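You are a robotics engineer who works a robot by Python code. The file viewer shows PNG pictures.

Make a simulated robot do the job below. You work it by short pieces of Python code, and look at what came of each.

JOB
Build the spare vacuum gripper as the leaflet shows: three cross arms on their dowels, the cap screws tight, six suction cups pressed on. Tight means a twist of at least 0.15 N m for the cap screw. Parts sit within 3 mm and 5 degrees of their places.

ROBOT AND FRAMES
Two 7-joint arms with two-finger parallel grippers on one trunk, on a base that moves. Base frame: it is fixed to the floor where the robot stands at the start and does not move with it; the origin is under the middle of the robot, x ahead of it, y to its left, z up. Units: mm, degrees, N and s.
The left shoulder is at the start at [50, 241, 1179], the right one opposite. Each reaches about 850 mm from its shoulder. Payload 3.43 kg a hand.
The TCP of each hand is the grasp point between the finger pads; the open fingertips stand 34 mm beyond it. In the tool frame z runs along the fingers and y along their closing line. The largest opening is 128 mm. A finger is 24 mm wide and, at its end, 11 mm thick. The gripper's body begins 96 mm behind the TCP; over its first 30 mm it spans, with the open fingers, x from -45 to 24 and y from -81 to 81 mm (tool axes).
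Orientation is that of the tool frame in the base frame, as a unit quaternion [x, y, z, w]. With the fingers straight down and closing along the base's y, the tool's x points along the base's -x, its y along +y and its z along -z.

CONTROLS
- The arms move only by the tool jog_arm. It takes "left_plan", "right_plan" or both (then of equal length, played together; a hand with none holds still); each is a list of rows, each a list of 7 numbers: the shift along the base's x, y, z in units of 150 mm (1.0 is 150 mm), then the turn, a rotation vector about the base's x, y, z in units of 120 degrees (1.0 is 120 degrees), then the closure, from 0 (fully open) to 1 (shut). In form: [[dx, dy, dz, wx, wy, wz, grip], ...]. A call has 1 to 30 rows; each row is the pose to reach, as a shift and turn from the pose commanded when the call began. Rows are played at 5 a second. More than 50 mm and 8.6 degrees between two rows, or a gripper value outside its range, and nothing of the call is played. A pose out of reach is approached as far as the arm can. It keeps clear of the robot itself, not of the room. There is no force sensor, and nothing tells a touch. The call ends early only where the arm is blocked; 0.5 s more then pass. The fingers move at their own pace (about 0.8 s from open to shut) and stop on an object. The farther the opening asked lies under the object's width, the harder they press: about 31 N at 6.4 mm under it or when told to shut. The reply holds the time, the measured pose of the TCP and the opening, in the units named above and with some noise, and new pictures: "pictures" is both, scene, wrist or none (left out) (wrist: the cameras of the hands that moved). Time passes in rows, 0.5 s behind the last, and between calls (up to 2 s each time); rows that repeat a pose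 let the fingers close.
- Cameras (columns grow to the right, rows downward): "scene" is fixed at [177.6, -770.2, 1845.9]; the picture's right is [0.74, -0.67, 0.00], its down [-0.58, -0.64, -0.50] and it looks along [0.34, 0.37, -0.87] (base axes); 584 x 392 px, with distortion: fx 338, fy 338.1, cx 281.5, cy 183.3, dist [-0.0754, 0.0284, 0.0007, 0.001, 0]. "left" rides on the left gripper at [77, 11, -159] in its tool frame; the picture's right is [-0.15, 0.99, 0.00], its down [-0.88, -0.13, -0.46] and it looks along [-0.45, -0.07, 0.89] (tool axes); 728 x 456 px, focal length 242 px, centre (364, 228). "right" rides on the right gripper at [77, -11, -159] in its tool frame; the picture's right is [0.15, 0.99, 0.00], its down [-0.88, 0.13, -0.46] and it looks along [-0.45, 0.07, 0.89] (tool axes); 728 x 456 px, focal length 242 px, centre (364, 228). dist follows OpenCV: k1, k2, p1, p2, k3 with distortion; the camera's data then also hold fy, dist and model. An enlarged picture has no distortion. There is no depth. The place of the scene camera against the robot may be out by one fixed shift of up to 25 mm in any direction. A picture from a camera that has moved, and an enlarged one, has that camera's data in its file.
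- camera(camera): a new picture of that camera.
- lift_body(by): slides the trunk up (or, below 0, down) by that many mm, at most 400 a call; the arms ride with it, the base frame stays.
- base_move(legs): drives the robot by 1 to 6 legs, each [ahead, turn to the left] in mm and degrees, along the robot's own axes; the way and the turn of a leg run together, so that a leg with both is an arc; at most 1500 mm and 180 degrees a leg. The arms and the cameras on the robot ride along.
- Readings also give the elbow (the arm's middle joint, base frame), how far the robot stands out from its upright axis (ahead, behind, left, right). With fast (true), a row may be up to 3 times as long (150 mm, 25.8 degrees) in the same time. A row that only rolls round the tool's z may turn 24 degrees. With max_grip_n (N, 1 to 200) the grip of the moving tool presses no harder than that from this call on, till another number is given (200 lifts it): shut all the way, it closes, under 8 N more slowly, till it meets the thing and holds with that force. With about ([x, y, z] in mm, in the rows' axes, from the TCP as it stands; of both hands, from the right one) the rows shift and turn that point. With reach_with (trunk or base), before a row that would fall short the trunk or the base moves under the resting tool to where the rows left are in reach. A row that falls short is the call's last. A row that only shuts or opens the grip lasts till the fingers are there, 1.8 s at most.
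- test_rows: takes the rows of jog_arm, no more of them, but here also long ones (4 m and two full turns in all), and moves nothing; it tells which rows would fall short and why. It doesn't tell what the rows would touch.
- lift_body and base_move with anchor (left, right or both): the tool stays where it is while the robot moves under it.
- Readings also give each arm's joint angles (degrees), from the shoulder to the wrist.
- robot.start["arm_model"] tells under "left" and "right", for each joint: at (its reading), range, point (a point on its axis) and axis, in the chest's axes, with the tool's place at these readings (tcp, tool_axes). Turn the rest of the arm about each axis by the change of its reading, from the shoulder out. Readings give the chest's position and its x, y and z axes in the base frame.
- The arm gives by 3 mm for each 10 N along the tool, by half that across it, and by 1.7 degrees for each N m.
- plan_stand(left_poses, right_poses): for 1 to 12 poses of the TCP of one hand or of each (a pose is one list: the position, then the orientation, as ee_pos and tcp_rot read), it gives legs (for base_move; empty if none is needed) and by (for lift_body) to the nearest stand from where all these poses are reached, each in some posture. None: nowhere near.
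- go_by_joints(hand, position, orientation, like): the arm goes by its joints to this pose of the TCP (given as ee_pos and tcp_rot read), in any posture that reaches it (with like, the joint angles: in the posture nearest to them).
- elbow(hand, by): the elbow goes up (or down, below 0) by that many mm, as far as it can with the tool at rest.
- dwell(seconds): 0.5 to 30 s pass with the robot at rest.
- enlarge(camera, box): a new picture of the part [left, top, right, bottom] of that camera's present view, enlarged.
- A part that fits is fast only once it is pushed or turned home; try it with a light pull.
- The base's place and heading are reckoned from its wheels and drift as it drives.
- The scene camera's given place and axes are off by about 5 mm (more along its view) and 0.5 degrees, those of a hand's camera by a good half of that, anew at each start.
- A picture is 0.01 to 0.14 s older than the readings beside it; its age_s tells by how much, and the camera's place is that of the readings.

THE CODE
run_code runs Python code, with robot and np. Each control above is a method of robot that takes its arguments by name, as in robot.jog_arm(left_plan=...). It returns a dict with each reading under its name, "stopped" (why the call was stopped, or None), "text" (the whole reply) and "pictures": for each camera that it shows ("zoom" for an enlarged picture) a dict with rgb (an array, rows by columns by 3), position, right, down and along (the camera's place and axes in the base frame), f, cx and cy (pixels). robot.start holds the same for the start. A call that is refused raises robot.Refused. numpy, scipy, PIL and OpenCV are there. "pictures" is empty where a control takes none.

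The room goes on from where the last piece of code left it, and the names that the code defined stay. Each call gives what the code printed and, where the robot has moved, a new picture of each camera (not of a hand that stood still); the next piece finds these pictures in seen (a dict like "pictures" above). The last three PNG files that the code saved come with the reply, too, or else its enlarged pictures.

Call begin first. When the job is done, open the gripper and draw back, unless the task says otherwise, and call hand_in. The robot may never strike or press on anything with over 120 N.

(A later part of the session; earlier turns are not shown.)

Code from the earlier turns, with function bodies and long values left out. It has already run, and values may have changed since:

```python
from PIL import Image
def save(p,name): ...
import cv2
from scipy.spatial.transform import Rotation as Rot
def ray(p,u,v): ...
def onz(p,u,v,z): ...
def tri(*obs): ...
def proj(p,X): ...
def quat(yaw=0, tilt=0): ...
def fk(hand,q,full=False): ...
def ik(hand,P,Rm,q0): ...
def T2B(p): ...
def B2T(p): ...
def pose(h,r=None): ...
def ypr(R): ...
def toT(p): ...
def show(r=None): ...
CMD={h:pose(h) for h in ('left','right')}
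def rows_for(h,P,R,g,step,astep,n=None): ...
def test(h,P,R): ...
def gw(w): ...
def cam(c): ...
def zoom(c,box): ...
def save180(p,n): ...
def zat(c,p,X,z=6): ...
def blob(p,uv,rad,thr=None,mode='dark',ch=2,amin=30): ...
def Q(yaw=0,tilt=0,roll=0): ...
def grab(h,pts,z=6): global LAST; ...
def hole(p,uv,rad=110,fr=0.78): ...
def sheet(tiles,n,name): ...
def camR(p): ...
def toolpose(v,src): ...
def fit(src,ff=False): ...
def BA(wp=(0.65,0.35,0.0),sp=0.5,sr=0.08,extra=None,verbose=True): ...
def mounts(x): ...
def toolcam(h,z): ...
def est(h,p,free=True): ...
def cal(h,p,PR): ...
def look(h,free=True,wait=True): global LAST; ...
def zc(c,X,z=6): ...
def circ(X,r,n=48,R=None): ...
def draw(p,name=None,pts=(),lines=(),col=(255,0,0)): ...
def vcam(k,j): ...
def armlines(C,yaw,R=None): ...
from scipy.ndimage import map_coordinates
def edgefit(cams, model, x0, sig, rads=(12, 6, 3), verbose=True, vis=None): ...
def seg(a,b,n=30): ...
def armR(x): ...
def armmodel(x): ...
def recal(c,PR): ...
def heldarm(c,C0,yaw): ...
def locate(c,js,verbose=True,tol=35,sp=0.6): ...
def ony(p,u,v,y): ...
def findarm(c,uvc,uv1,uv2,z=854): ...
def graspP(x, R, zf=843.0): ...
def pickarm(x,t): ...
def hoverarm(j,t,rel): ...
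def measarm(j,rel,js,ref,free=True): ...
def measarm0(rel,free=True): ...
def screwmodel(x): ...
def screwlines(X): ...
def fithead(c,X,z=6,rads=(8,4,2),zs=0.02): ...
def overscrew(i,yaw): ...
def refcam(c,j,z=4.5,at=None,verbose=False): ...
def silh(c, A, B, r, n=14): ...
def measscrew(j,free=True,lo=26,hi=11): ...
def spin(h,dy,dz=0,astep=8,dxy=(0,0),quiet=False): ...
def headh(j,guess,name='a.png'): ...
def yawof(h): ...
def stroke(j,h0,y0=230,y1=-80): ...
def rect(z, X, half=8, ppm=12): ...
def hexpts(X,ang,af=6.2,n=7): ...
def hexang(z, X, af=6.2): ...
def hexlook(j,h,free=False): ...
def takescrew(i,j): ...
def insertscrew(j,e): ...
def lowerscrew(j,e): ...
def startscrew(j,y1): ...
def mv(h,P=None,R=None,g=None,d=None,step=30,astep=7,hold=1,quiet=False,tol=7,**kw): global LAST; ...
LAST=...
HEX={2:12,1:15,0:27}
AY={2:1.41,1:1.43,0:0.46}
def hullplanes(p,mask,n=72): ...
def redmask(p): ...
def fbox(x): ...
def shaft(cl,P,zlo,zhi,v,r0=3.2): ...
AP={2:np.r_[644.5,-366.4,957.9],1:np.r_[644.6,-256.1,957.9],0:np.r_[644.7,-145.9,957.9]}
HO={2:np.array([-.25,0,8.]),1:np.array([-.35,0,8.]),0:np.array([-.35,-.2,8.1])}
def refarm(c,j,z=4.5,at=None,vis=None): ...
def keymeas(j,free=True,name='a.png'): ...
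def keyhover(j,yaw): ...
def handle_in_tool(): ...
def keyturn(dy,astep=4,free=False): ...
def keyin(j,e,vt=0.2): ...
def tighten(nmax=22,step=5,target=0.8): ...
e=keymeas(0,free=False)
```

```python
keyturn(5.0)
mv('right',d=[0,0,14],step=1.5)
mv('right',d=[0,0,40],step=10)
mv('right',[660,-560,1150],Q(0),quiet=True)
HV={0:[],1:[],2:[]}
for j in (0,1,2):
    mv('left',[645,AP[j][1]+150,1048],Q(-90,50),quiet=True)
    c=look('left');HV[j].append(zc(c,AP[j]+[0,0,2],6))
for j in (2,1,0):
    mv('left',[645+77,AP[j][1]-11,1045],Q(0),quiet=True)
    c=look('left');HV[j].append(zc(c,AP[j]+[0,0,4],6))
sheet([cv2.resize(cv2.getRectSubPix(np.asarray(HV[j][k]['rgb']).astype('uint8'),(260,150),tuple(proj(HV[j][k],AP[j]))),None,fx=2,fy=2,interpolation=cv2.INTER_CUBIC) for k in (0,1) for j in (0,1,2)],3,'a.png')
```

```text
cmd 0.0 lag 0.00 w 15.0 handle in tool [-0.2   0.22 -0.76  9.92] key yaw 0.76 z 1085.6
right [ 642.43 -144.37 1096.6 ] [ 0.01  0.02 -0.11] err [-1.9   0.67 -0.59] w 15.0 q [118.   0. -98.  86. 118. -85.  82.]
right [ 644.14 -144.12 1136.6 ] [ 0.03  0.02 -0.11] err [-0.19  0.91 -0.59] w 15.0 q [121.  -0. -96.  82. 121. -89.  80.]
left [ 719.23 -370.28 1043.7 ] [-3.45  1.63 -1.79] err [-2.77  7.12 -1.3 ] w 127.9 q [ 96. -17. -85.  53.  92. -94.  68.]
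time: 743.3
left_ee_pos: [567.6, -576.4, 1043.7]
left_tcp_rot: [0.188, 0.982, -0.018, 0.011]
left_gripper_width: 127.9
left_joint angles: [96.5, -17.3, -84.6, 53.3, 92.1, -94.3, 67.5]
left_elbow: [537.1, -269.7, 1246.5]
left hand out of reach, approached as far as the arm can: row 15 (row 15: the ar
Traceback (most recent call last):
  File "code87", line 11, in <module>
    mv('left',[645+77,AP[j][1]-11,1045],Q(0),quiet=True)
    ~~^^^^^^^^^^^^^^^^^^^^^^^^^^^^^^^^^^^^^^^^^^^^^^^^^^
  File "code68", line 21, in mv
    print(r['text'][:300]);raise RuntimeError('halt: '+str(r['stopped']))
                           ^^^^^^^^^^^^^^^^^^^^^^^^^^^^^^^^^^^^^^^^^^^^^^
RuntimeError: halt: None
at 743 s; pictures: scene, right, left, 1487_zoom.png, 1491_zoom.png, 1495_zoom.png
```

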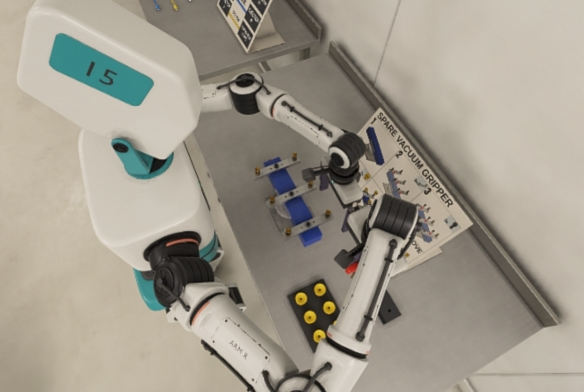

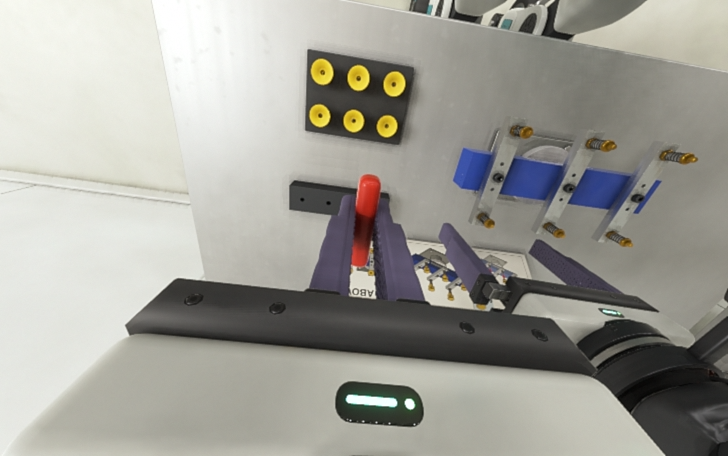

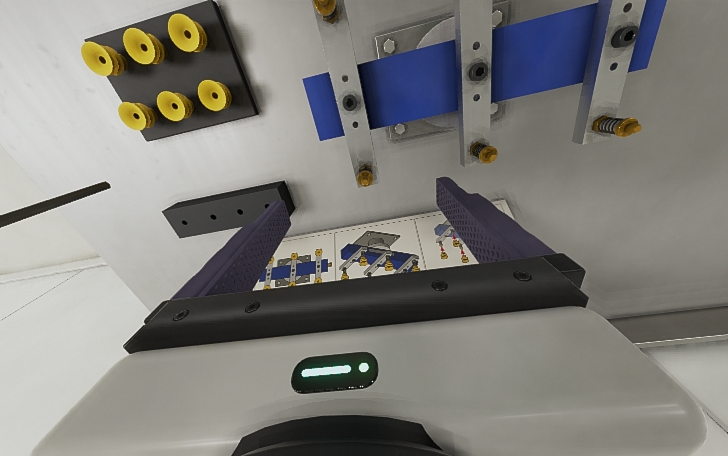

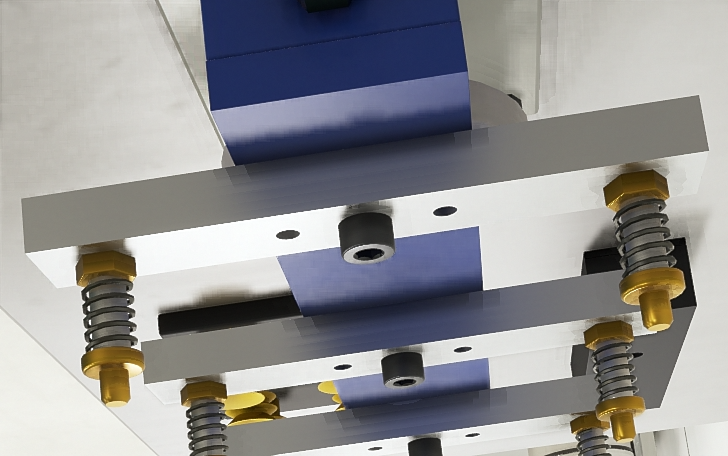

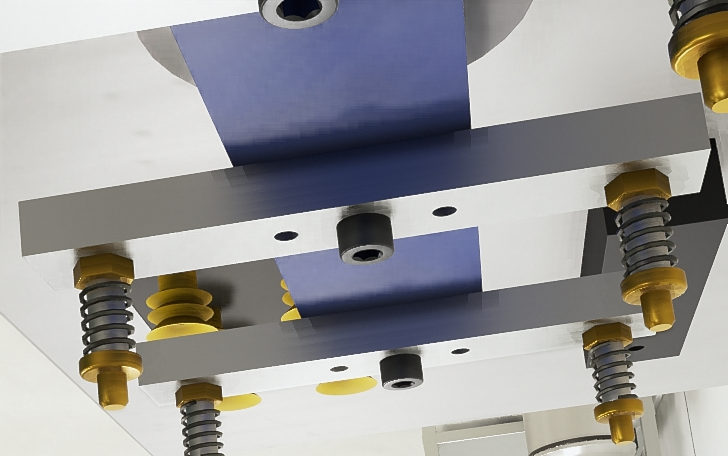

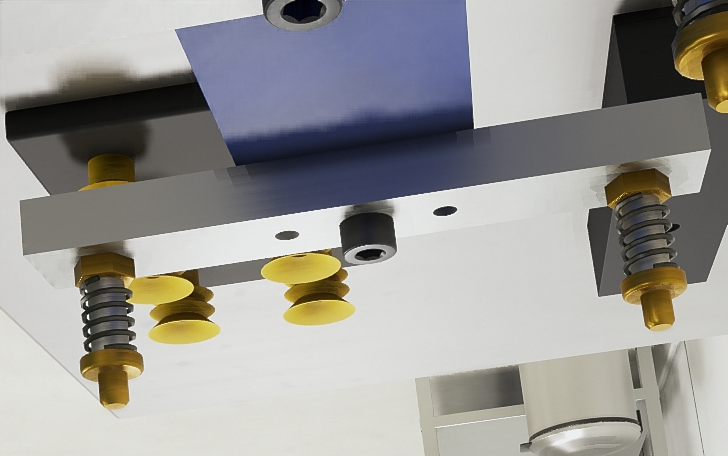

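```python
CMD['left']=pose('left')
for j in (0,1,2):
    z=HV[j][0];x=edgefit([z],lambda x:armmodel(x)[1:],np.r_[AP[j],AY[j],0,0],np.array([.8,.8,.5,.6,.2,.1]),rads=(8,4,2),verbose=False)
    hd=edgefit([z],lambda y:[circ([y[0],x[1],y[1]],6.4,48)],np.array([x[0],x[2]+7.6]),np.array([2,2.]),rads=(4,3,2),verbose=False)
    print(j,x,'head above arm',(hd[1]-x[2]).round(2))
errs=[];rerr=[]
for P,a in (([690,-250,1070],(-20,5)),([660,-150,1080],(-50,15)),([645,-60,1075],(-90,32)),([645,-120,1070],(-90,32)),([645,-85,1062],(-90,32))):
    mv('left',P,Q(*a),tol=9);LAST=robot.dwell(seconds=0.5);p=cam('left');Pe,Re=est('left',p,free=False)
    errs.append(Pe-CMD['left'][0]);rerr.append((Re*CMD['left'][1].inv()).as_rotvec())
print(np.mean(errs,0),np.std(errs,0),np.degrees(np.mean(rerr,0)))
CMD['left']=(CMD['left'][0]+np.mean(errs,0),Rot.from_rotvec(np.mean(rerr,0))*CMD['left'][1])
HEX2={}
for j in (1,2):
    c=look('left',wait=False);X,z=fithead(c,AP[j]+HO[j]-[0,0,.3],rads=(6,4,2));print(j,hexang(z,X,6.0))
```

```text
0 [ 644.6  -146.18  957.91    0.57    0.03   -0.  ] head above arm 7.93
1 [ 644.35 -255.84  958.33    1.44    0.07   -0.  ] head above arm 7.88
2 [ 643.93 -365.9   958.6     1.39    0.06    0.  ] head above arm 7.92
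left [ 691.17 -250.03 1070.7 ] [-20.15   5.37  -0.08] err [ 1.17 -0.03  0.7 ] w 127.9 q [ 99.   8. -83.  90.  94. -96.  62.]
left [ 660.63 -149.44 1083.  ] [-50.1   15.43   0.19] err [0.63 0.56 3.  ] w 127.9 q [ 95.  35. -77. 118.  93. -89.  33.]
left [ 645.92  -57.96 1077.8 ] [-89.9   32.41   0.18] err [0.92 2.04 2.8 ] w 127.9 q [ 79.  63. -65. 119. 111. -79. -34.]
left [ 645.89 -119.02 1071.6 ] [-89.94  32.16   0.06] err [0.89 0.98 1.6 ] w 127.9 q [ 83.  54. -70. 119. 106. -75. -24.]
left [ 645.52  -85.88 1063.3 ] [-89.93  32.41   0.02] err [ 0.52 -0.88  1.3 ] w 127.9 q [ 80.  60. -69. 120. 108. -76. -30.]
[1.04 0.33 1.51] [0.43 0.53 1.  ] [-0.22 -0.18  0.13]
1 (np.float64(13.0), np.float32(1.06))
2 (np.float64(54.0), np.float32(1.05))
at 753 s; pictures: scene, left, 1514_zoom.png, 1516_zoom.png
```

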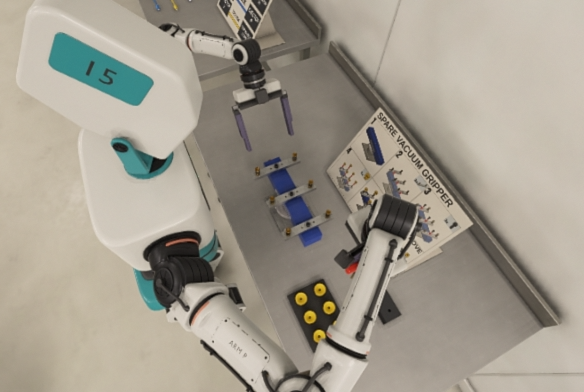

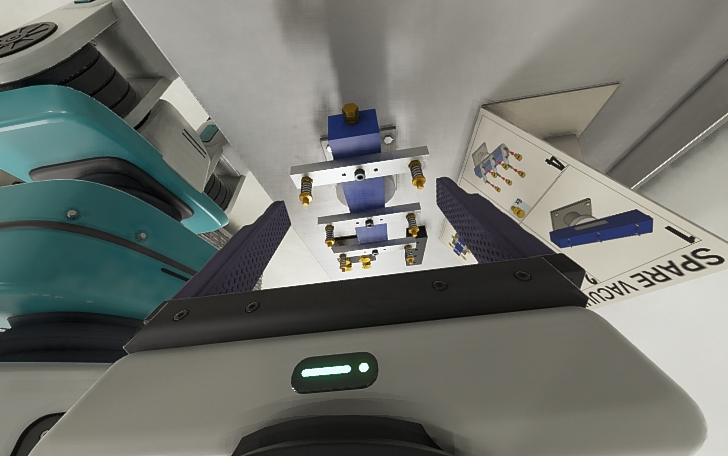

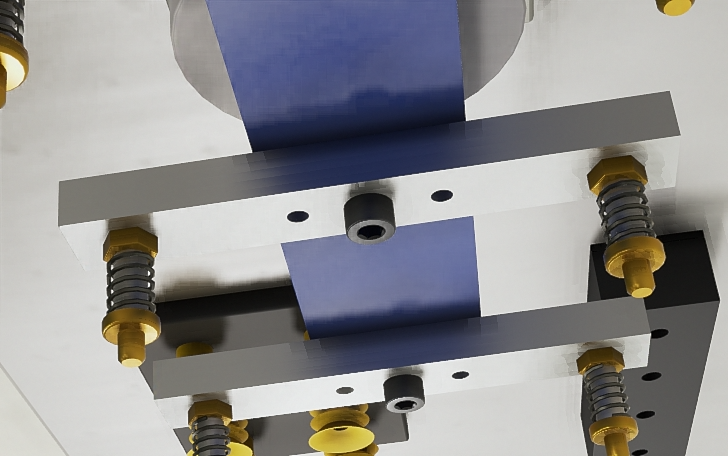

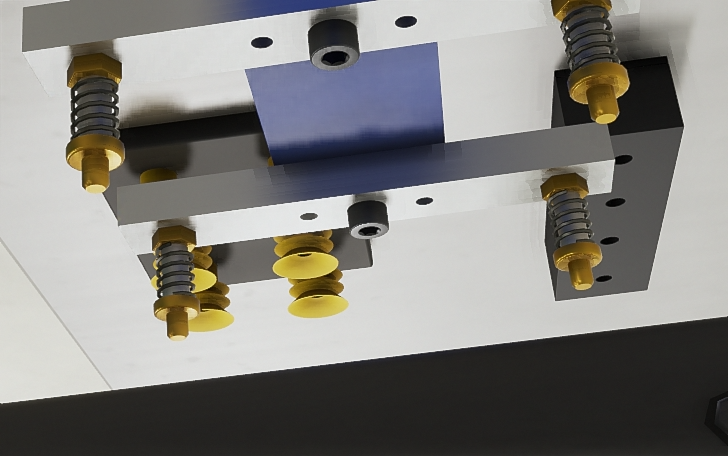

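```python
tiles=[]
for j in (2,1):
    mv('right',[AP[j][0]+77,AP[j][1]+11,1135],Q(0),quiet=True)
    cr=look('right');X,zr=fithead(cr,AP[j]+HO[j],rads=(8,4,2));HEX[j]=hexang(zr,X,6.0)[0];print(j,X-AP[j],hexang(zr,X,6.0))
    im=rect(zr,X,ppm=24).astype(float);tiles.append(np.clip((im/np.percentile(im[80:300,80:300],97))**0.7*220,0,255).astype('uint8'))
sheet(tiles,2,'b.png')
mv('right',[AP[1][0],AP[1][1],1135],quiet=True)
y=(HEX[1]-30)%60+120;print(y)
e=keyhover(1,y)
e=keyin(1,e)
```

```text
2 [-0.29  0.33  8.  ] (np.float64(1.0), np.float32(1.16))
1 [-0.68  0.85  8.  ] (np.float64(14.0), np.float32(1.17))
164.0
right [ 643.9  -256.73 1092.  ] [164.01  -0.     0.  ] err [-1.26  0.36 -0.5 ] w 15.0 q [103.  21. -83. 104. 105. -98. -79.]
dr [ 1.51 -0.21  0.01] dl [ 0.64 -0.1   0.24] head [-0.4   0.16  8.  ] | tip-head (right cam) [-2.06  0.33  2.58]  u (left cam) -1.9 width 6.39 yaw [164.01   0.01  -0.  ]
dr [ 0.97 -0.36  0.07] dl [ 0.64 -0.05  0.28] head [-0.33  0.29  8.  ] | tip-head (right cam) [-0.48 -0.3   3.01]  u (left cam) -0.44 width 6.39 yaw [163.92  -0.02  -0.  ]
right [ 644.69 -256.89 1085.8 ] [163.87  -0.11  -0.03] err [-2.13  0.16  0.39] w 15.0 q [102.  21. -84. 104. 104. -97. -79.]
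dr [0.79 0.04 0.05] dl [ 0.65 -0.05  0.29] head [-0.31  0.34  8.  ] | tip-head (right cam) [ 0.01  1.   -3.88]  u (left cam) 0.07 width 6.42 yaw [163.96  -0.03  -0.09]
[ 0.07  1.   -3.88] [ 646.82 -257.05 1085.41]
at 768 s; pictures: scene, right, b.png, a.png
```

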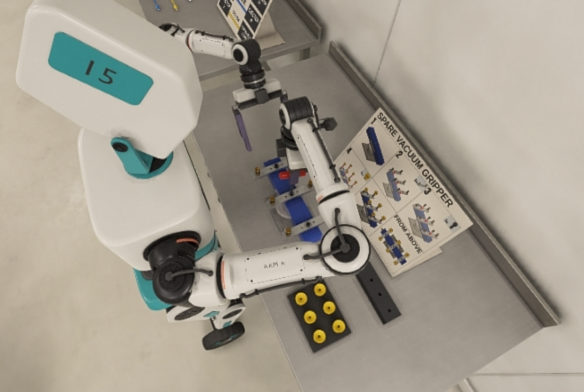

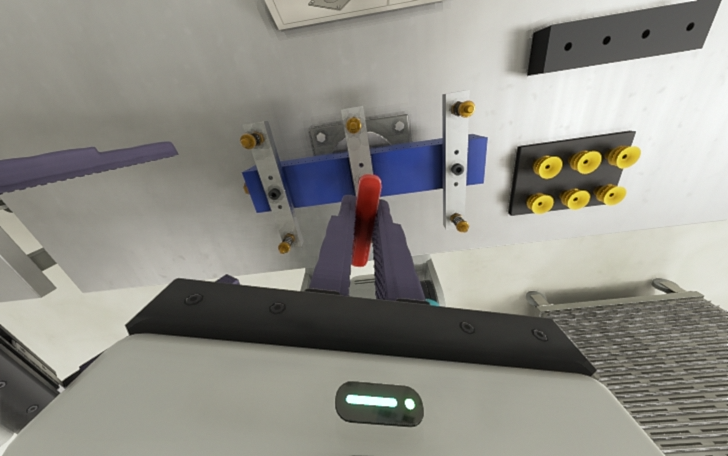

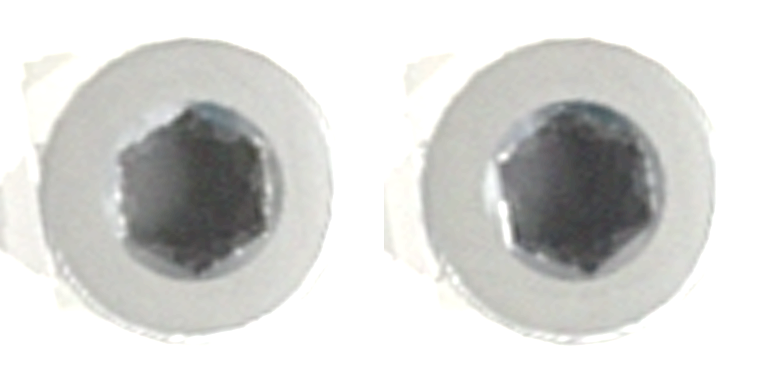

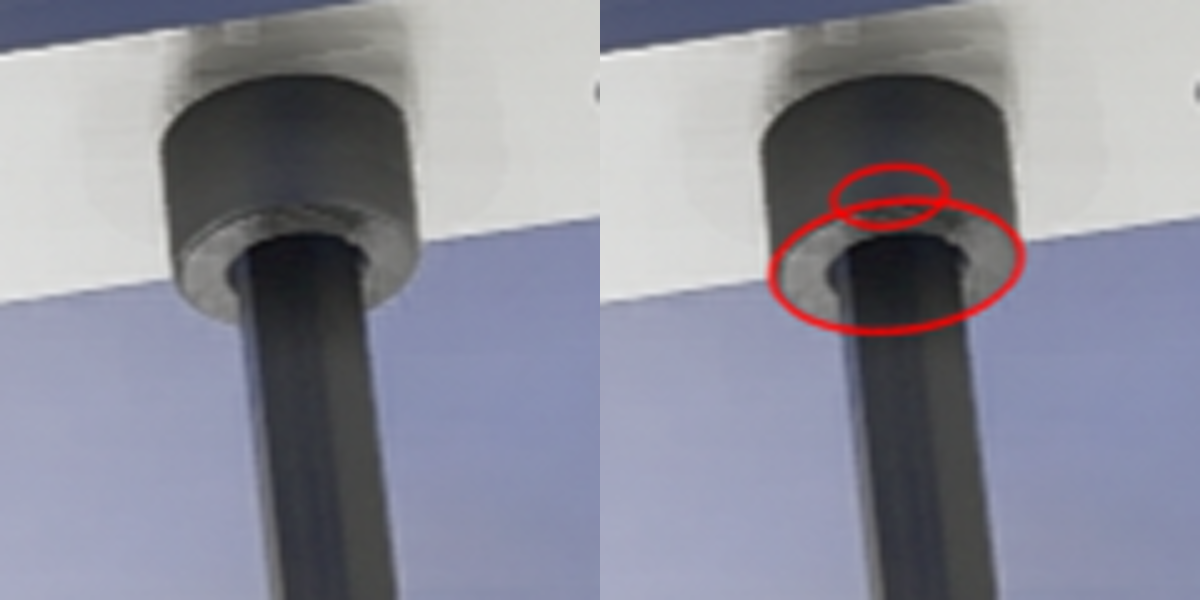

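```python
def tighten2(nmax=30,step=2.5):
    l0,h0=keyturn(0)
    for k in range(nmax):
        l,hx=keyturn(-step)
        if l>1.4 or abs(hx[2]-h0[2])>0.75: return True
    return False
mv('right',d=[-0.5,0,-2],step=0.8)
print(tighten2(24));save(look('left',wait=False),'a.png')
```

```text
right [ 644.4 -257.3 1085.8] [164.01  -0.15  -0.29] err [-1.91 -0.25  2.39] w 15.0 q [102.  21. -84. 104. 104. -97. -79.]
cmd 164.0 lag -0.01 w 15.0 handle in tool [ 0.05  0.18 -0.77  9.35] key yaw 164.76 z 1085.9
cmd 161.5 lag 0.27 w 15.0 handle in tool [ 0.05  0.18 -0.79  9.35] key yaw 162.56 z 1086.0
cmd 159.0 lag 0.22 w 15.0 handle in tool [ 0.05  0.2  -0.83  9.36] key yaw 160.05 z 1086.1
cmd 156.5 lag -0.00 w 15.0 handle in tool [ 0.07  0.22 -0.87  9.27] key yaw 157.37 z 1085.6
cmd 154.0 lag 0.10 w 15.0 handle in tool [ 0.07  0.23 -0.91  9.27] key yaw 155.00 z 1085.7
cmd 151.5 lag 0.29 w 15.0 handle in tool [ 0.07  0.24 -0.92  9.26] key yaw 152.71 z 1085.7
cmd 149.0 lag 0.56 w 15.0 handle in tool [ 0.1   0.2  -1.14  9.2 ] key yaw 150.70 z 1086.1
cmd 146.5 lag 0.64 w 15.1 handle in tool [ 0.08  0.2  -1.17  9.32] key yaw 148.31 z 1086.6
cmd 144.0 lag 0.84 w 15.1 handle in tool [ 0.08  0.22 -1.24  9.25] key yaw 146.08 z 1086.3
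cmd 141.5 lag 0.63 w 15.1 handle in tool [ 0.09  0.18 -1.22  9.31] key yaw 143.35 z 1086.6
cmd 139.0 lag 1.03 w 15.1 handle in tool [ 0.03  0.19 -1.27  9.39] key yaw 141.31 z 1086.5
cmd 136.5 lag 1.01 w 15.1 handle in tool [ 0.03  0.17 -1.27  9.44] key yaw 138.78 z 1086.8
cmd 134.0 lag 1.14 w 15.1 handle in tool [ 0.01  0.2  -1.3   9.47] key yaw 136.44 z 1086.3
cmd 131.5 lag 0.90 w 15.1 handle in tool [ 0.03  0.18 -1.27  9.42] key yaw 133.67 z 1086.4
cmd 129.0 lag 0.98 w 15.1 handle in tool [ 0.05  0.16 -1.26  9.4 ] key yaw 131.24 z 1086.5
cmd 126.5 lag 0.70 w 15.1 handle in tool [ 0.01  0.18 -1.26  9.51] key yaw 128.47 z 1085.9
cmd 124.0 lag 1.07 w 15.1 handle in tool [ 0.01  0.18 -1.27  9.52] key yaw 126.34 z 1086.4
cmd 121.5 lag 1.08 w 15.1 handle in tool [ 0.03  0.14 -1.28  9.46] key yaw 123.86 z 1085.9
cmd 119.0 lag 0.82 w 15.1 handle in tool [ 0.02  0.16 -1.25  9.49] key yaw 121.07 z 1085.3
cmd 116.5 lag 0.89 w 15.1 handle in tool [ 0.03  0.13 -1.27  9.45] key yaw 118.66 z 1085.8
cmd 114.0 lag 1.17 w 15.1 handle in tool [-0.01  0.16 -1.31  9.6 ] key yaw 116.48 z 1085.3
cmd 111.5 lag 1.02 w 15.1 handle in tool [ 0.    0.14 -1.33  9.58] key yaw 113.85 z 1085.3
cmd 109.0 lag 1.23 w 15.1 handle in tool [ 0.01  0.14 -1.37  9.51] key yaw 111.60 z 1085.6
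cmd 106.5 lag 1.25 w 15.0 handle in tool [ 0.    0.14 -1.38  9.54] key yaw 109.14 z 1085.1
cmd 104.0 lag 1.10 w 15.0 handle in tool [-0.01  0.13 -1.37  9.53] key yaw 106.47 z 1085.2
False
at 795 s; pictures: scene, right, a.png
```

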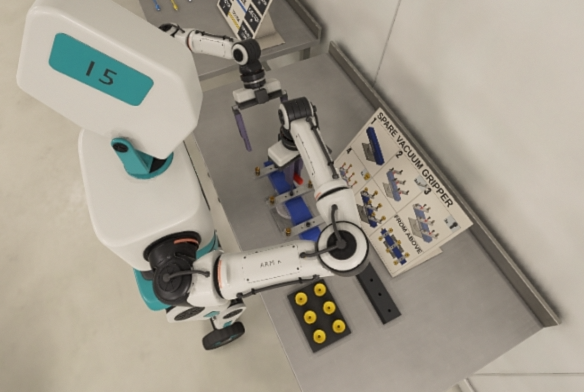

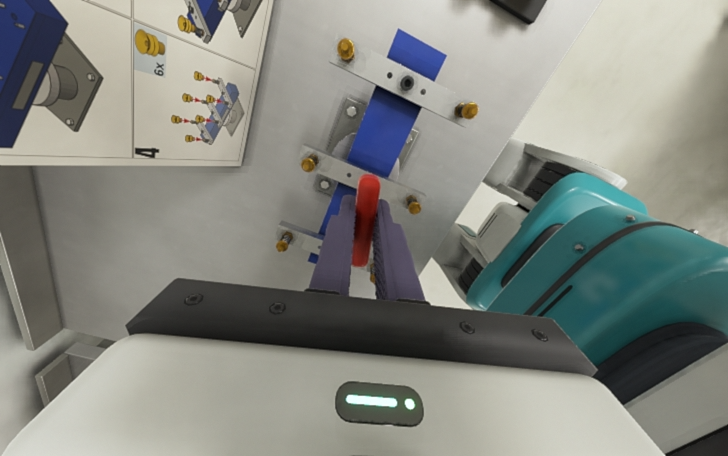

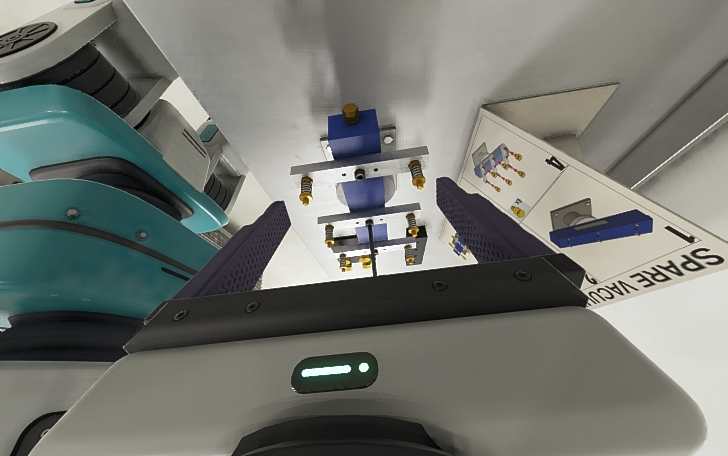

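```python
for k in range(16):
    l,hx=keyturn(-2.5)
    if l>1.55 or hx[2]<-1.75: break
e=keymeas(1,free=False)
```

```text
cmd 101.5 lag 1.20 w 15.0 handle in tool [ 0.01  0.12 -1.37  9.53] key yaw 104.07 z 1085.4
cmd 99.0 lag 1.32 w 15.0 handle in tool [ 0.02  0.12 -1.43  9.48] key yaw 101.74 z 1085.4
cmd 96.5 lag 1.26 w 15.0 handle in tool [-0.01  0.12 -1.5   9.53] key yaw 99.26 z 1085.3
cmd 94.0 lag 1.28 w 15.0 handle in tool [ 0.04  0.12 -1.5   9.41] key yaw 96.79 z 1085.6
cmd 91.5 lag 1.61 w 15.0 handle in tool [ 0.01  0.11 -1.56  9.42] key yaw 94.67 z 1085.5
dr [0.2  0.   0.01] dl [0.57 0.3  0.09] head [-0.19  0.07  8.  ] | tip-head (right cam) [ 1.79  0.52 -4.04]  u (left cam) 0.04 width 6.59 yaw [93.09  0.23 -0.42]
at 801 s; pictures: scene, right, a.png
```

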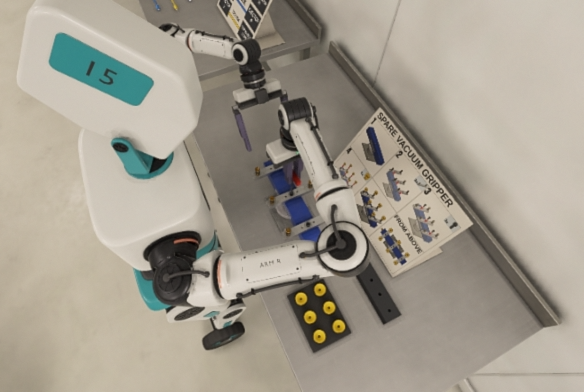

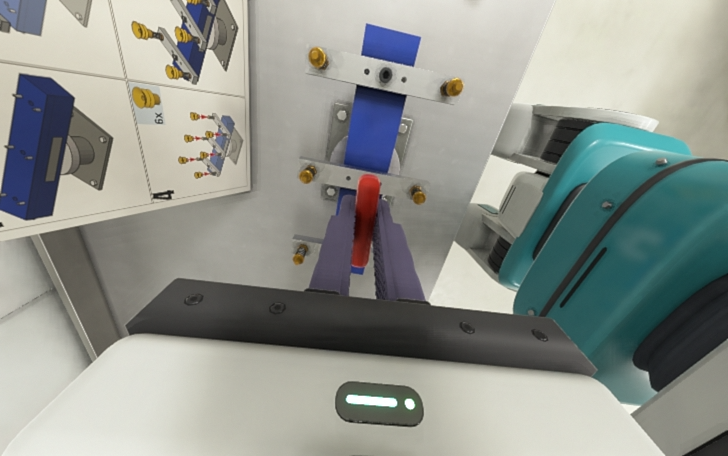

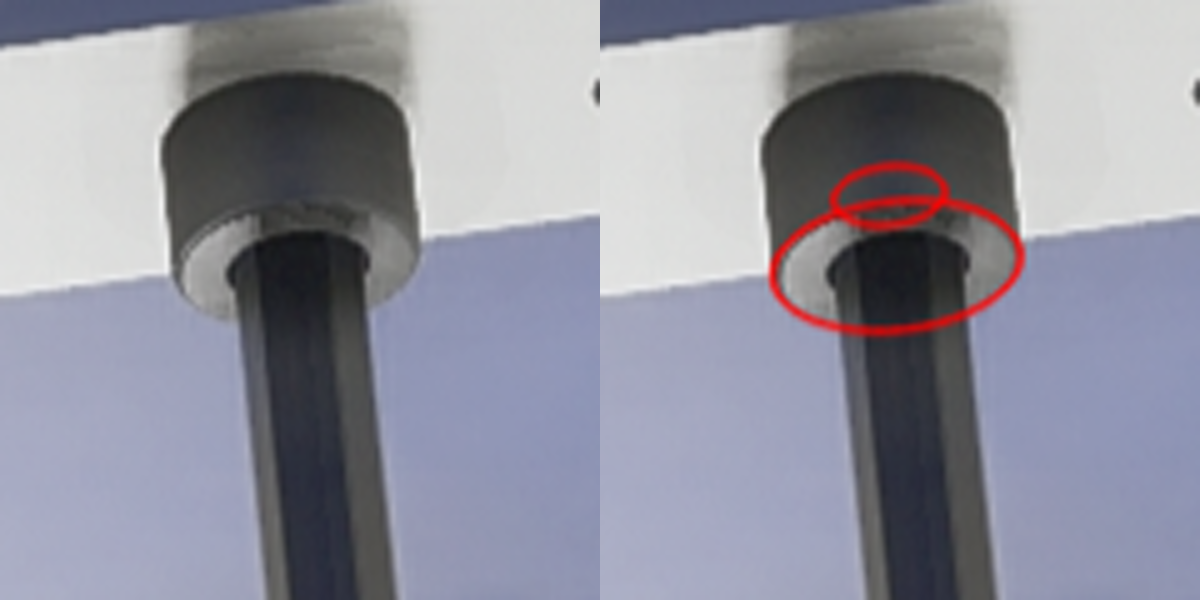

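```python
keyturn(5.0)
mv('right',d=[0,0,14],step=1.5)
mv('right',d=[0,0,40],step=10)
mv('right',[660,-560,1150],Q(0),quiet=True)
mv('left',[600,0,1040],Q(-68,55))
print(B2T(LAST['left_elbow']))
mv('left',[595,-20,957],Q(-68,63),step=15)
print(B2T(LAST['left_elbow']))
c=look('left');print(c['position'])
SIDE=[zc(c,AP[j]+[-20,0,0],6) for j in range(3)]
save180(SIDE[0],'a.png');save180(SIDE[2],'b.png')
```

```text
cmd 96.5 lag -0.07 w 14.9 handle in tool [ 0.01  0.12 -0.88  9.33] key yaw 97.31 z 1086.1
right [ 642.79 -257.83 1097.7 ] [96.43  0.09 -0.07] err [-2.05 -0.55  0.29] w 14.9 q [109.  21. -88. 104. 109. -94. -13.]
right [ 641.97 -256.95 1136.7 ] [96.5   0.09 -0.07] err [-2.87  0.34 -0.71] w 14.9 q [113.  21. -86. 100. 113. -98. -15.]
left [ 599.76   -1.13 1039.9 ] [-67.97  54.94   0.02] err [-0.24 -1.13 -0.1 ] w 127.9 q [ 62. 101. -74. 135. 132. -38. -60.]
[ 277.97  333.4  1238.7 ]
left [594.02 -19.86 958.5 ] [-68.5   63.04   0.35] err [-0.98  0.14  1.5 ] w 127.9 q [ 58.  94. -93. 130. 153. -23. -98.]
[ 306.21  333.32 1211.9 ]
[540.43 150.22 964.9 ]
at 813 s; pictures: scene, right, left, a.png, b.png
```

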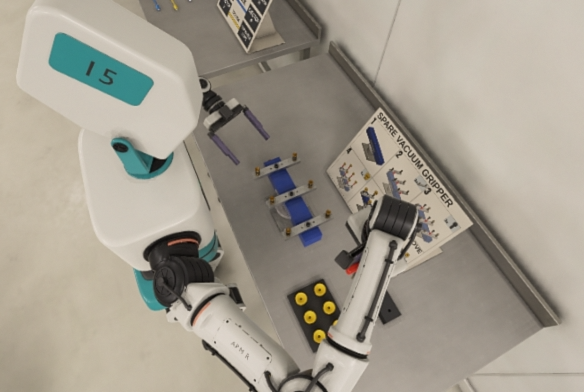

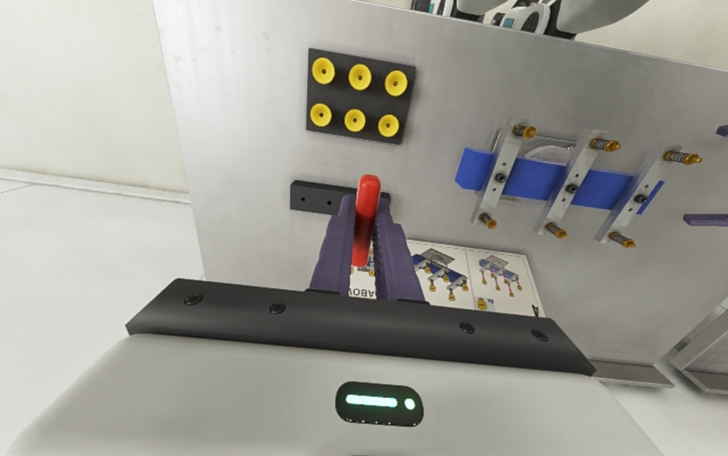

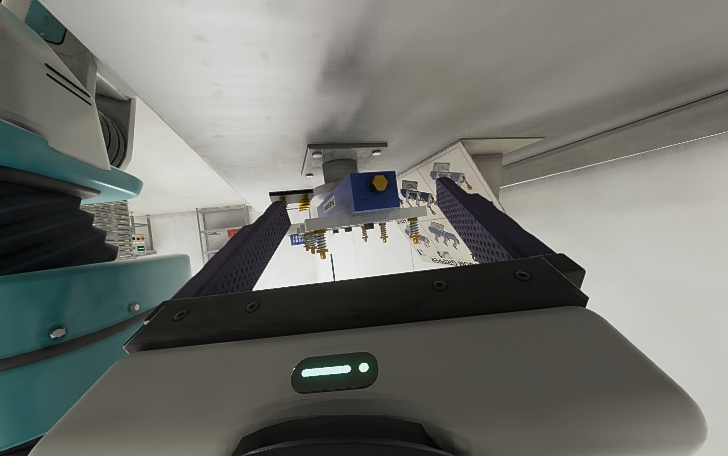

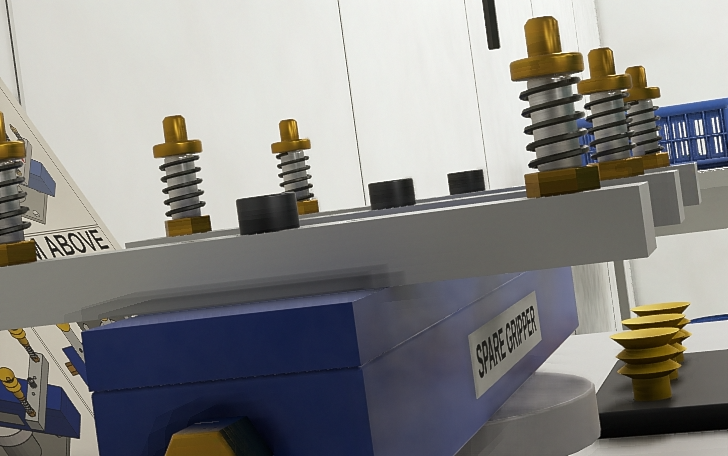

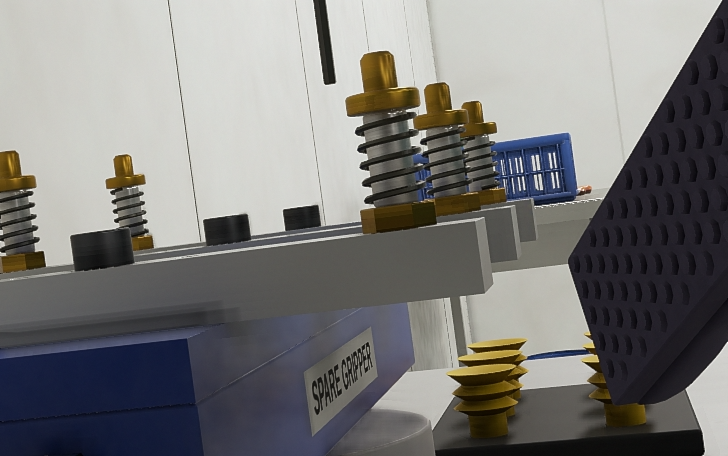

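```python
def topz(z,X,half=2.0,span=2.0):
    g=np.asarray(z['rgb']).astype(np.float32)[...,2];d=X-z['position'];s_=np.cross(d,[0,0,1]);s_/=np.linalg.norm(s_)
    zs=np.arange(-span,span,0.02);pr=[]
    for t in np.linspace(-half,half,15):
        W=X+t*s_+zs[:,None]*np.array([0,0,1.])-z['position'];w=W@z['along']
        pr.append(map_coordinates(g,[z['cy']+z['f']*(W@z['down'])/w,z['cx']+z['f']*(W@z['right'])/w],order=1))
    pr=np.mean(pr,0);lo,hi=pr[:30].mean(),pr[-30:].mean();return X[2]+zs[0]+0.02*np.sum(np.clip((hi-pr)/(hi-lo),0,1))
NIP={}
for j in range(3):
    R=Rot.from_euler('z',AY[j],degrees=True)
    NIP[j]=[AP[j]+R.apply([s_*64.5,0,35.3]) for s_ in (-1,1)]
for z in SIDE:
    out=[]
    for j in range(3):
        hd=topz(z,AP[j]+HO[j],4,1.6);tp=[topz(z,X,1.0) if 10<proj(z,X)[0]<718 else np.nan for X in NIP[j]];out.append([hd]+tp)
    print(np.array(out))
```

```text
[[966.96 993.2     nan]
 [966.96 994.58 992.83]
 [966.86 994.59 994.09]]
[[966.97 993.53    nan]
 [966.96 994.62 992.97]
 [966.85 994.27 994.42]]
[[966.98 993.14    nan]
 [966.96 994.63 992.81]
 [966.79 994.51 994.43]]
at 813 s; pictures: none, as the robot has not moved
```

```python
mv('left',[600,10,1050],Q(-72,50),quiet=True)
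mv('left',[645,25,1062],Q(-90,32))
j=0
mv('right',[AP[j][0]+77,AP[j][1]+11,1135],Q(0),quiet=True)
cr=look('right');X,zr=fithead(cr,AP[j]+HO[j],rads=(8,4,2));HEX[j]=hexang(zr,X,6.0)[0];print(j,X-AP[j],hexang(zr,X,6.0))
im=rect(zr,X,ppm=24).astype(float);Image.fromarray(np.clip((im/np.percentile(im[80:300,80:300],97))**0.7*220,0,255).astype('uint8')).save('b.png')
mv('right',[AP[0][0],AP[0][1],1135],quiet=True)
y=(HEX[0]-30-150)%60+150;print(y)
e=keyhover(0,y)
e=keyin(0,e)
```

```text
left [ 643.56   23.8  1063.  ] [-90.23  31.87  -0.07] err [-1.44 -1.2   1.  ] w 127.9 q [ 73.  74. -60. 115. 116. -83. -49.]
0 [0.23 0.46 8.1 ] (np.float64(1.0), np.float32(1.08))
151.0
right [ 644.82 -146.85 1093.2 ] [150.81   0.3   -0.12] err [-0.19  0.42  0.6 ] w 14.9 q [102.   1. -82.  86. 102. -99. -64.]
dr [ 0.49 -0.    0.06] dl [0.6  0.44 0.22] head [-0.27  0.4   8.1 ] | tip-head (right cam) [-0.88  0.13  3.12]  u (left cam) -1.19 width 6.57 yaw [150.89   0.14  -0.08]
dr [1.8  0.33 0.09] dl [0.62 0.34 0.17] head [-0.3   0.33  8.1 ] | tip-head (right cam) [-0.91  0.16  1.89]  u (left cam) -1.18 width 6.59 yaw [150.9    0.13  -0.11]
dr [1.49 0.68 0.14] dl [0.61 0.39 0.21] head [-0.25  0.33  8.1 ] | tip-head (right cam) [-0.31 -0.15  3.32]  u (left cam) -0.67 width 6.57 yaw [150.87   0.15  -0.08]
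dr [1.73 0.75 0.09] dl [0.61 0.43 0.24] head [-0.24  0.12  8.1 ] | tip-head (right cam) [-0.38 -0.1   3.05]  u (left cam) -0.72 width 6.57 yaw [150.87   0.15  -0.08]
at 829 s; pictures: scene, right, left, b.png, a.png
```

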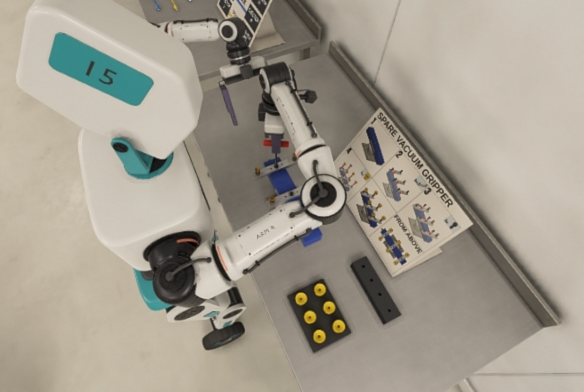

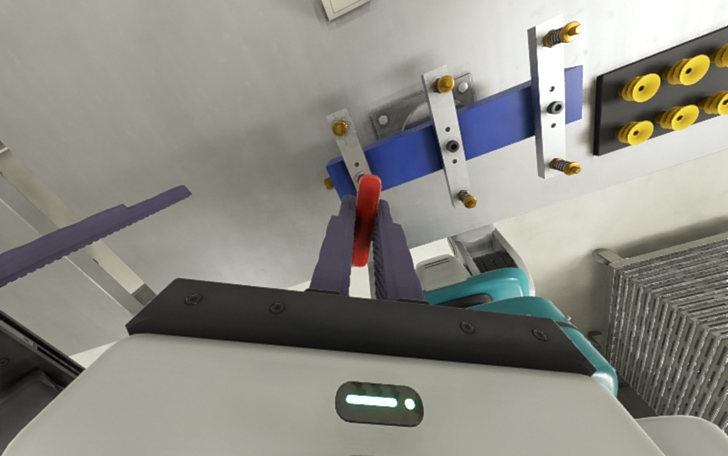

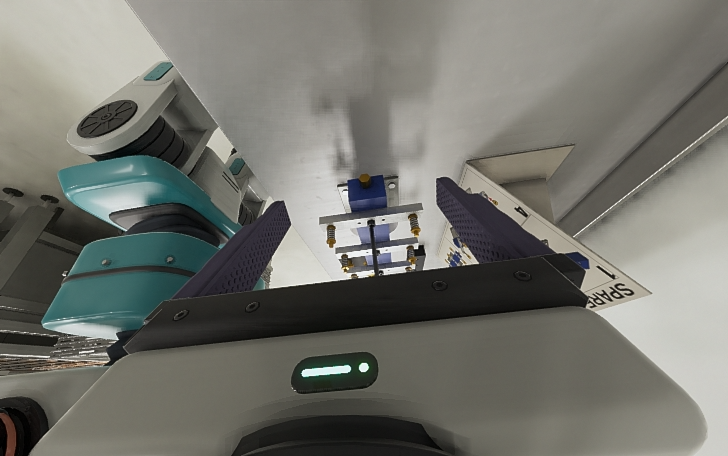

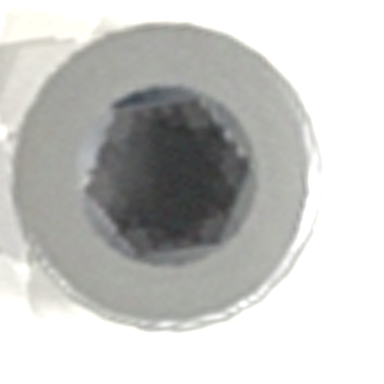

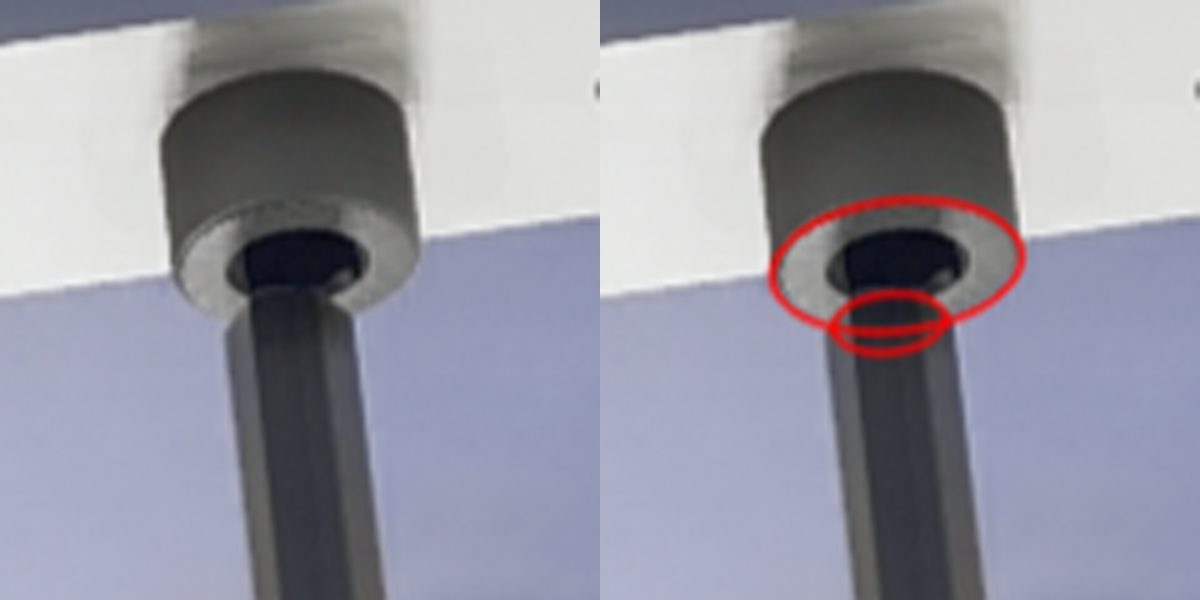

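```python
mv('right',d=[0,0,10],step=5,quiet=True)
e=keyhover(0,190)
e=keyin(0,e)
if e[2]>0: e=keyin(0,e)
```

```text
right [ 642.99 -146.71 1092.4 ] [-169.95    0.23    0.02] err [-2.61 -0.12 -0.2 ] w 14.9 q [ 100.    0.  -80.   86.   99. -101. -102.]
dr [1.69 0.32 0.02] dl [0.59 0.34 0.14] head [-0.33  0.48  8.1 ] | tip-head (right cam) [-2.99 -0.34  3.06]  u (left cam) -2.61 width 6.37 yaw [-169.89    0.12    0.  ]
dr [1.52 0.37 0.09] dl [0.6  0.35 0.19] head [-0.26  0.3   8.1 ] | tip-head (right cam) [-0.98 -0.    2.18]  u (left cam) -0.86 width 5.98 yaw [-169.89    0.16   -0.  ]
dr [1.41 0.7  0.09] dl [0.6  0.42 0.2 ] head [-0.26  0.27  8.1 ] | tip-head (right cam) [0.05 0.18 2.55]  u (left cam) 0.04 width 5.87 yaw [-169.88    0.13   -0.02]
right [ 644.89 -147.04 1085.6 ] [-169.95    0.25   -0.33] err [-3.48 -1.04 -0.2 ] w 14.9 q [  99.    0.  -80.   86.   98. -100. -103.]
dr [-0.43  0.13  0.04] dl [0.6  0.39 0.25] head [-0.22  0.25  8.1 ] | tip-head (right cam) [-0.05  0.88 -4.04]  u (left cam) 0.02 width 5.93 yaw [-169.91    0.22   -0.35]
[ 0.02  0.88 -4.04] [ 648.36 -145.99 1085.8 ]
at 838 s; pictures: scene, right, a.png
```

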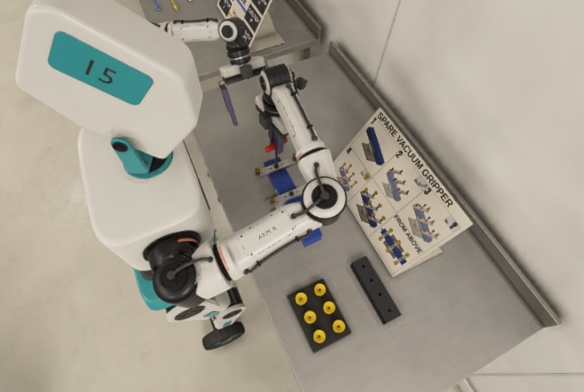

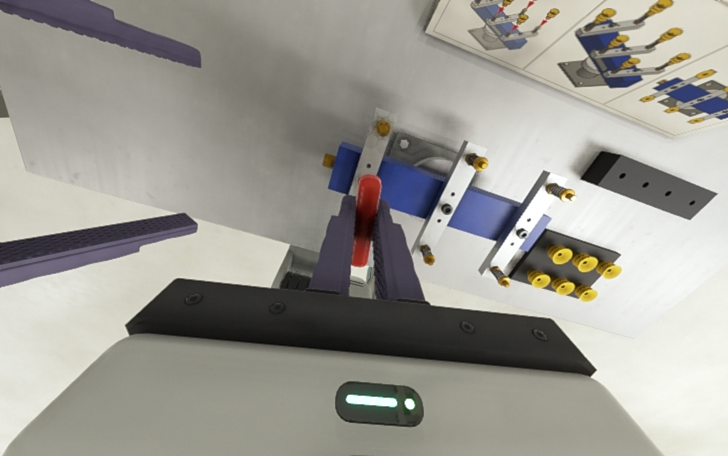

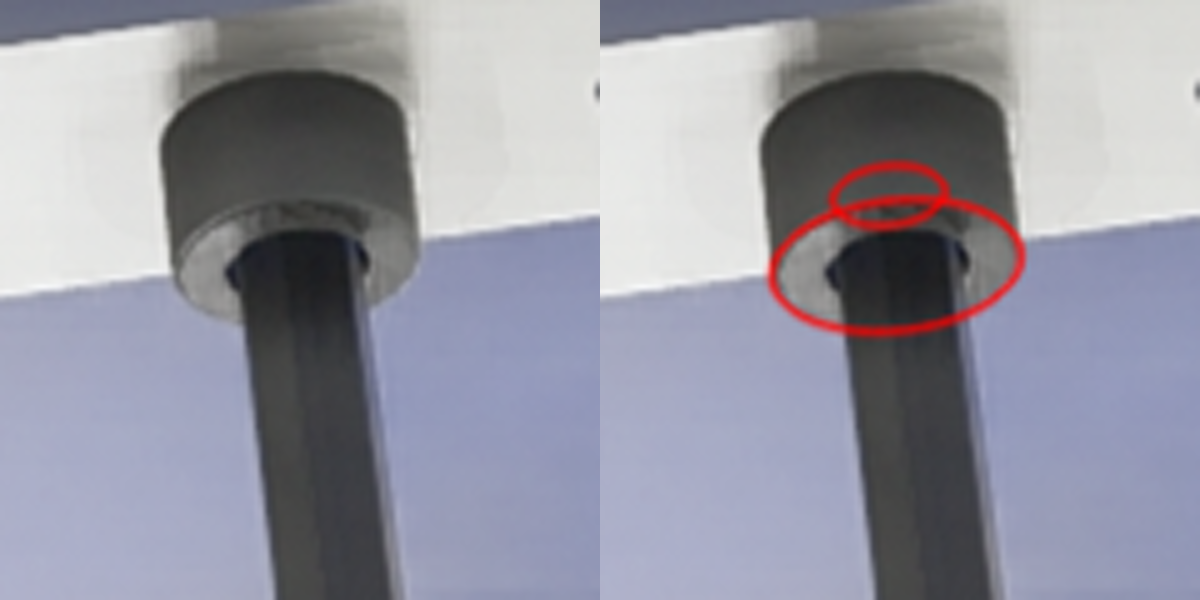

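```python
mv('right',d=[-1.2,0,-2],step=0.8)
print(tighten2(16,2.0));save(look('left',wait=False),'a.png')
```

```text
right [ 645.08 -146.66 1086.6 ] [-169.95   -0.2    -0.36] err [-2.09 -0.66  2.8 ] w 14.9 q [  99.    0.  -80.   87.   98. -100. -102.]
cmd 190.0 lag 0.09 w 14.9 handle in tool [ 0.03  0.18 -0.65  9.17] key yaw 190.73 z 1086.2
cmd 188.0 lag 0.10 w 14.9 handle in tool [ 0.03  0.19 -0.64  9.17] key yaw 188.74 z 1086.0
cmd 186.0 lag 0.17 w 14.9 handle in tool [ 0.05  0.17 -0.67  9.13] key yaw 186.84 z 1086.1
cmd 184.0 lag 0.31 w 14.9 handle in tool [ 0.06  0.18 -0.67  9.13] key yaw 184.98 z 1086.1
cmd 182.0 lag 0.20 w 14.9 handle in tool [ 0.04  0.19 -0.73  9.16] key yaw 182.93 z 1086.3
cmd 180.0 lag 0.26 w 14.9 handle in tool [ 0.03  0.19 -0.72  9.24] key yaw 180.98 z 1086.0
cmd 178.0 lag 0.64 w 14.9 handle in tool [ 0.04  0.2  -0.73  9.16] key yaw 179.37 z 1085.9
cmd 176.0 lag 1.32 w 15.0 handle in tool [ 0.02  0.17 -1.23  9.25] key yaw 178.55 z 1086.3
cmd 174.0 lag 2.24 w 15.2 handle in tool [ 0.13  0.17 -2.04  9.19] key yaw 178.28 z 1085.4
True
at 849 s; pictures: scene, right, a.png
```

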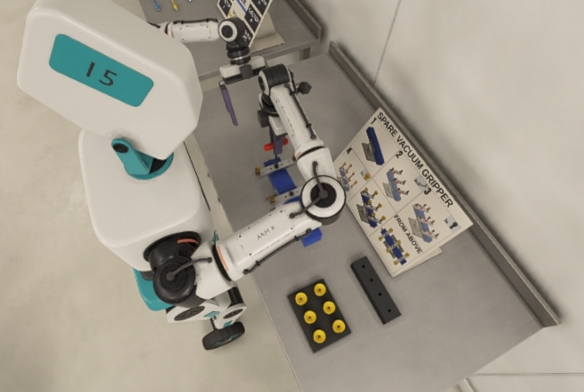

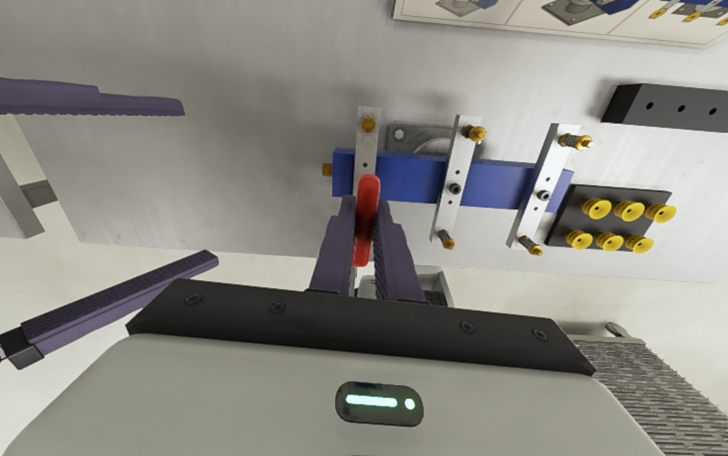

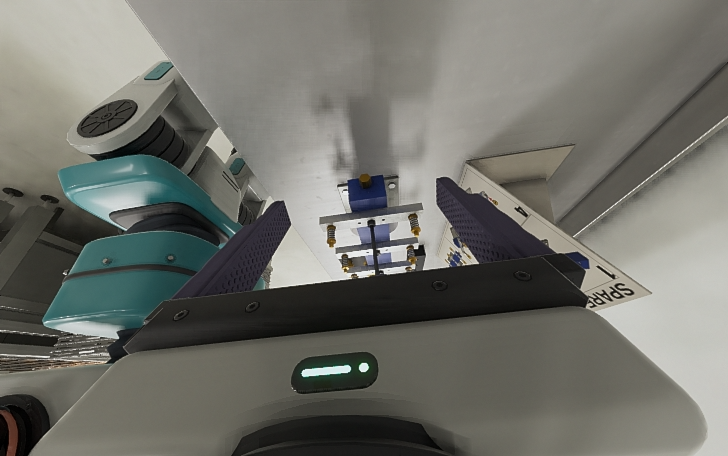

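```python
keyturn(6.0)
z=SIDE[2]
def crop(p,X,w,h,s,lines=()):
    u=proj(p,X);im=cv2.resize(cv2.getRectSubPix(np.asarray(p['rgb']).astype('uint8'),(w,h),tuple(u)),None,fx=s,fy=s,interpolation=cv2.INTER_CUBIC)
    for L in lines:
        q=(np.array([proj(p,Y) for Y in L])-u)*s+[(w*s-1)/2,(h*s-1)/2];cv2.polylines(im,[(q*16).round().astype(np.int32)],False,(255,0,0),1,cv2.LINE_AA,4)
    return im
L=[]
for j in range(3):
    R=Rot.from_euler('z',AY[j],degrees=True);C=AP[j]+[0,0,1.0]
    for dz in (0,-14): L.append(C+R.apply(np.array([[-60,12,dz],[-80,12,dz],[-80,-12,dz]])))
    L+=[circ(C+R.apply([-64.5,0,35.6]),2.2),circ(C+R.apply([64.5,0,35.6]),2.2)]
Image.fromarray(crop(z,AP[1]+[-66,0,12],260,280,4,L)[::-1,::-1]).save('a.png')
```

```text
cmd 180.0 lag -0.19 w 15.1 handle in tool [ 0.08  0.21 -0.92  9.28] key yaw 180.73 z 1084.3
at 850 s; pictures: scene, right, a.png
```

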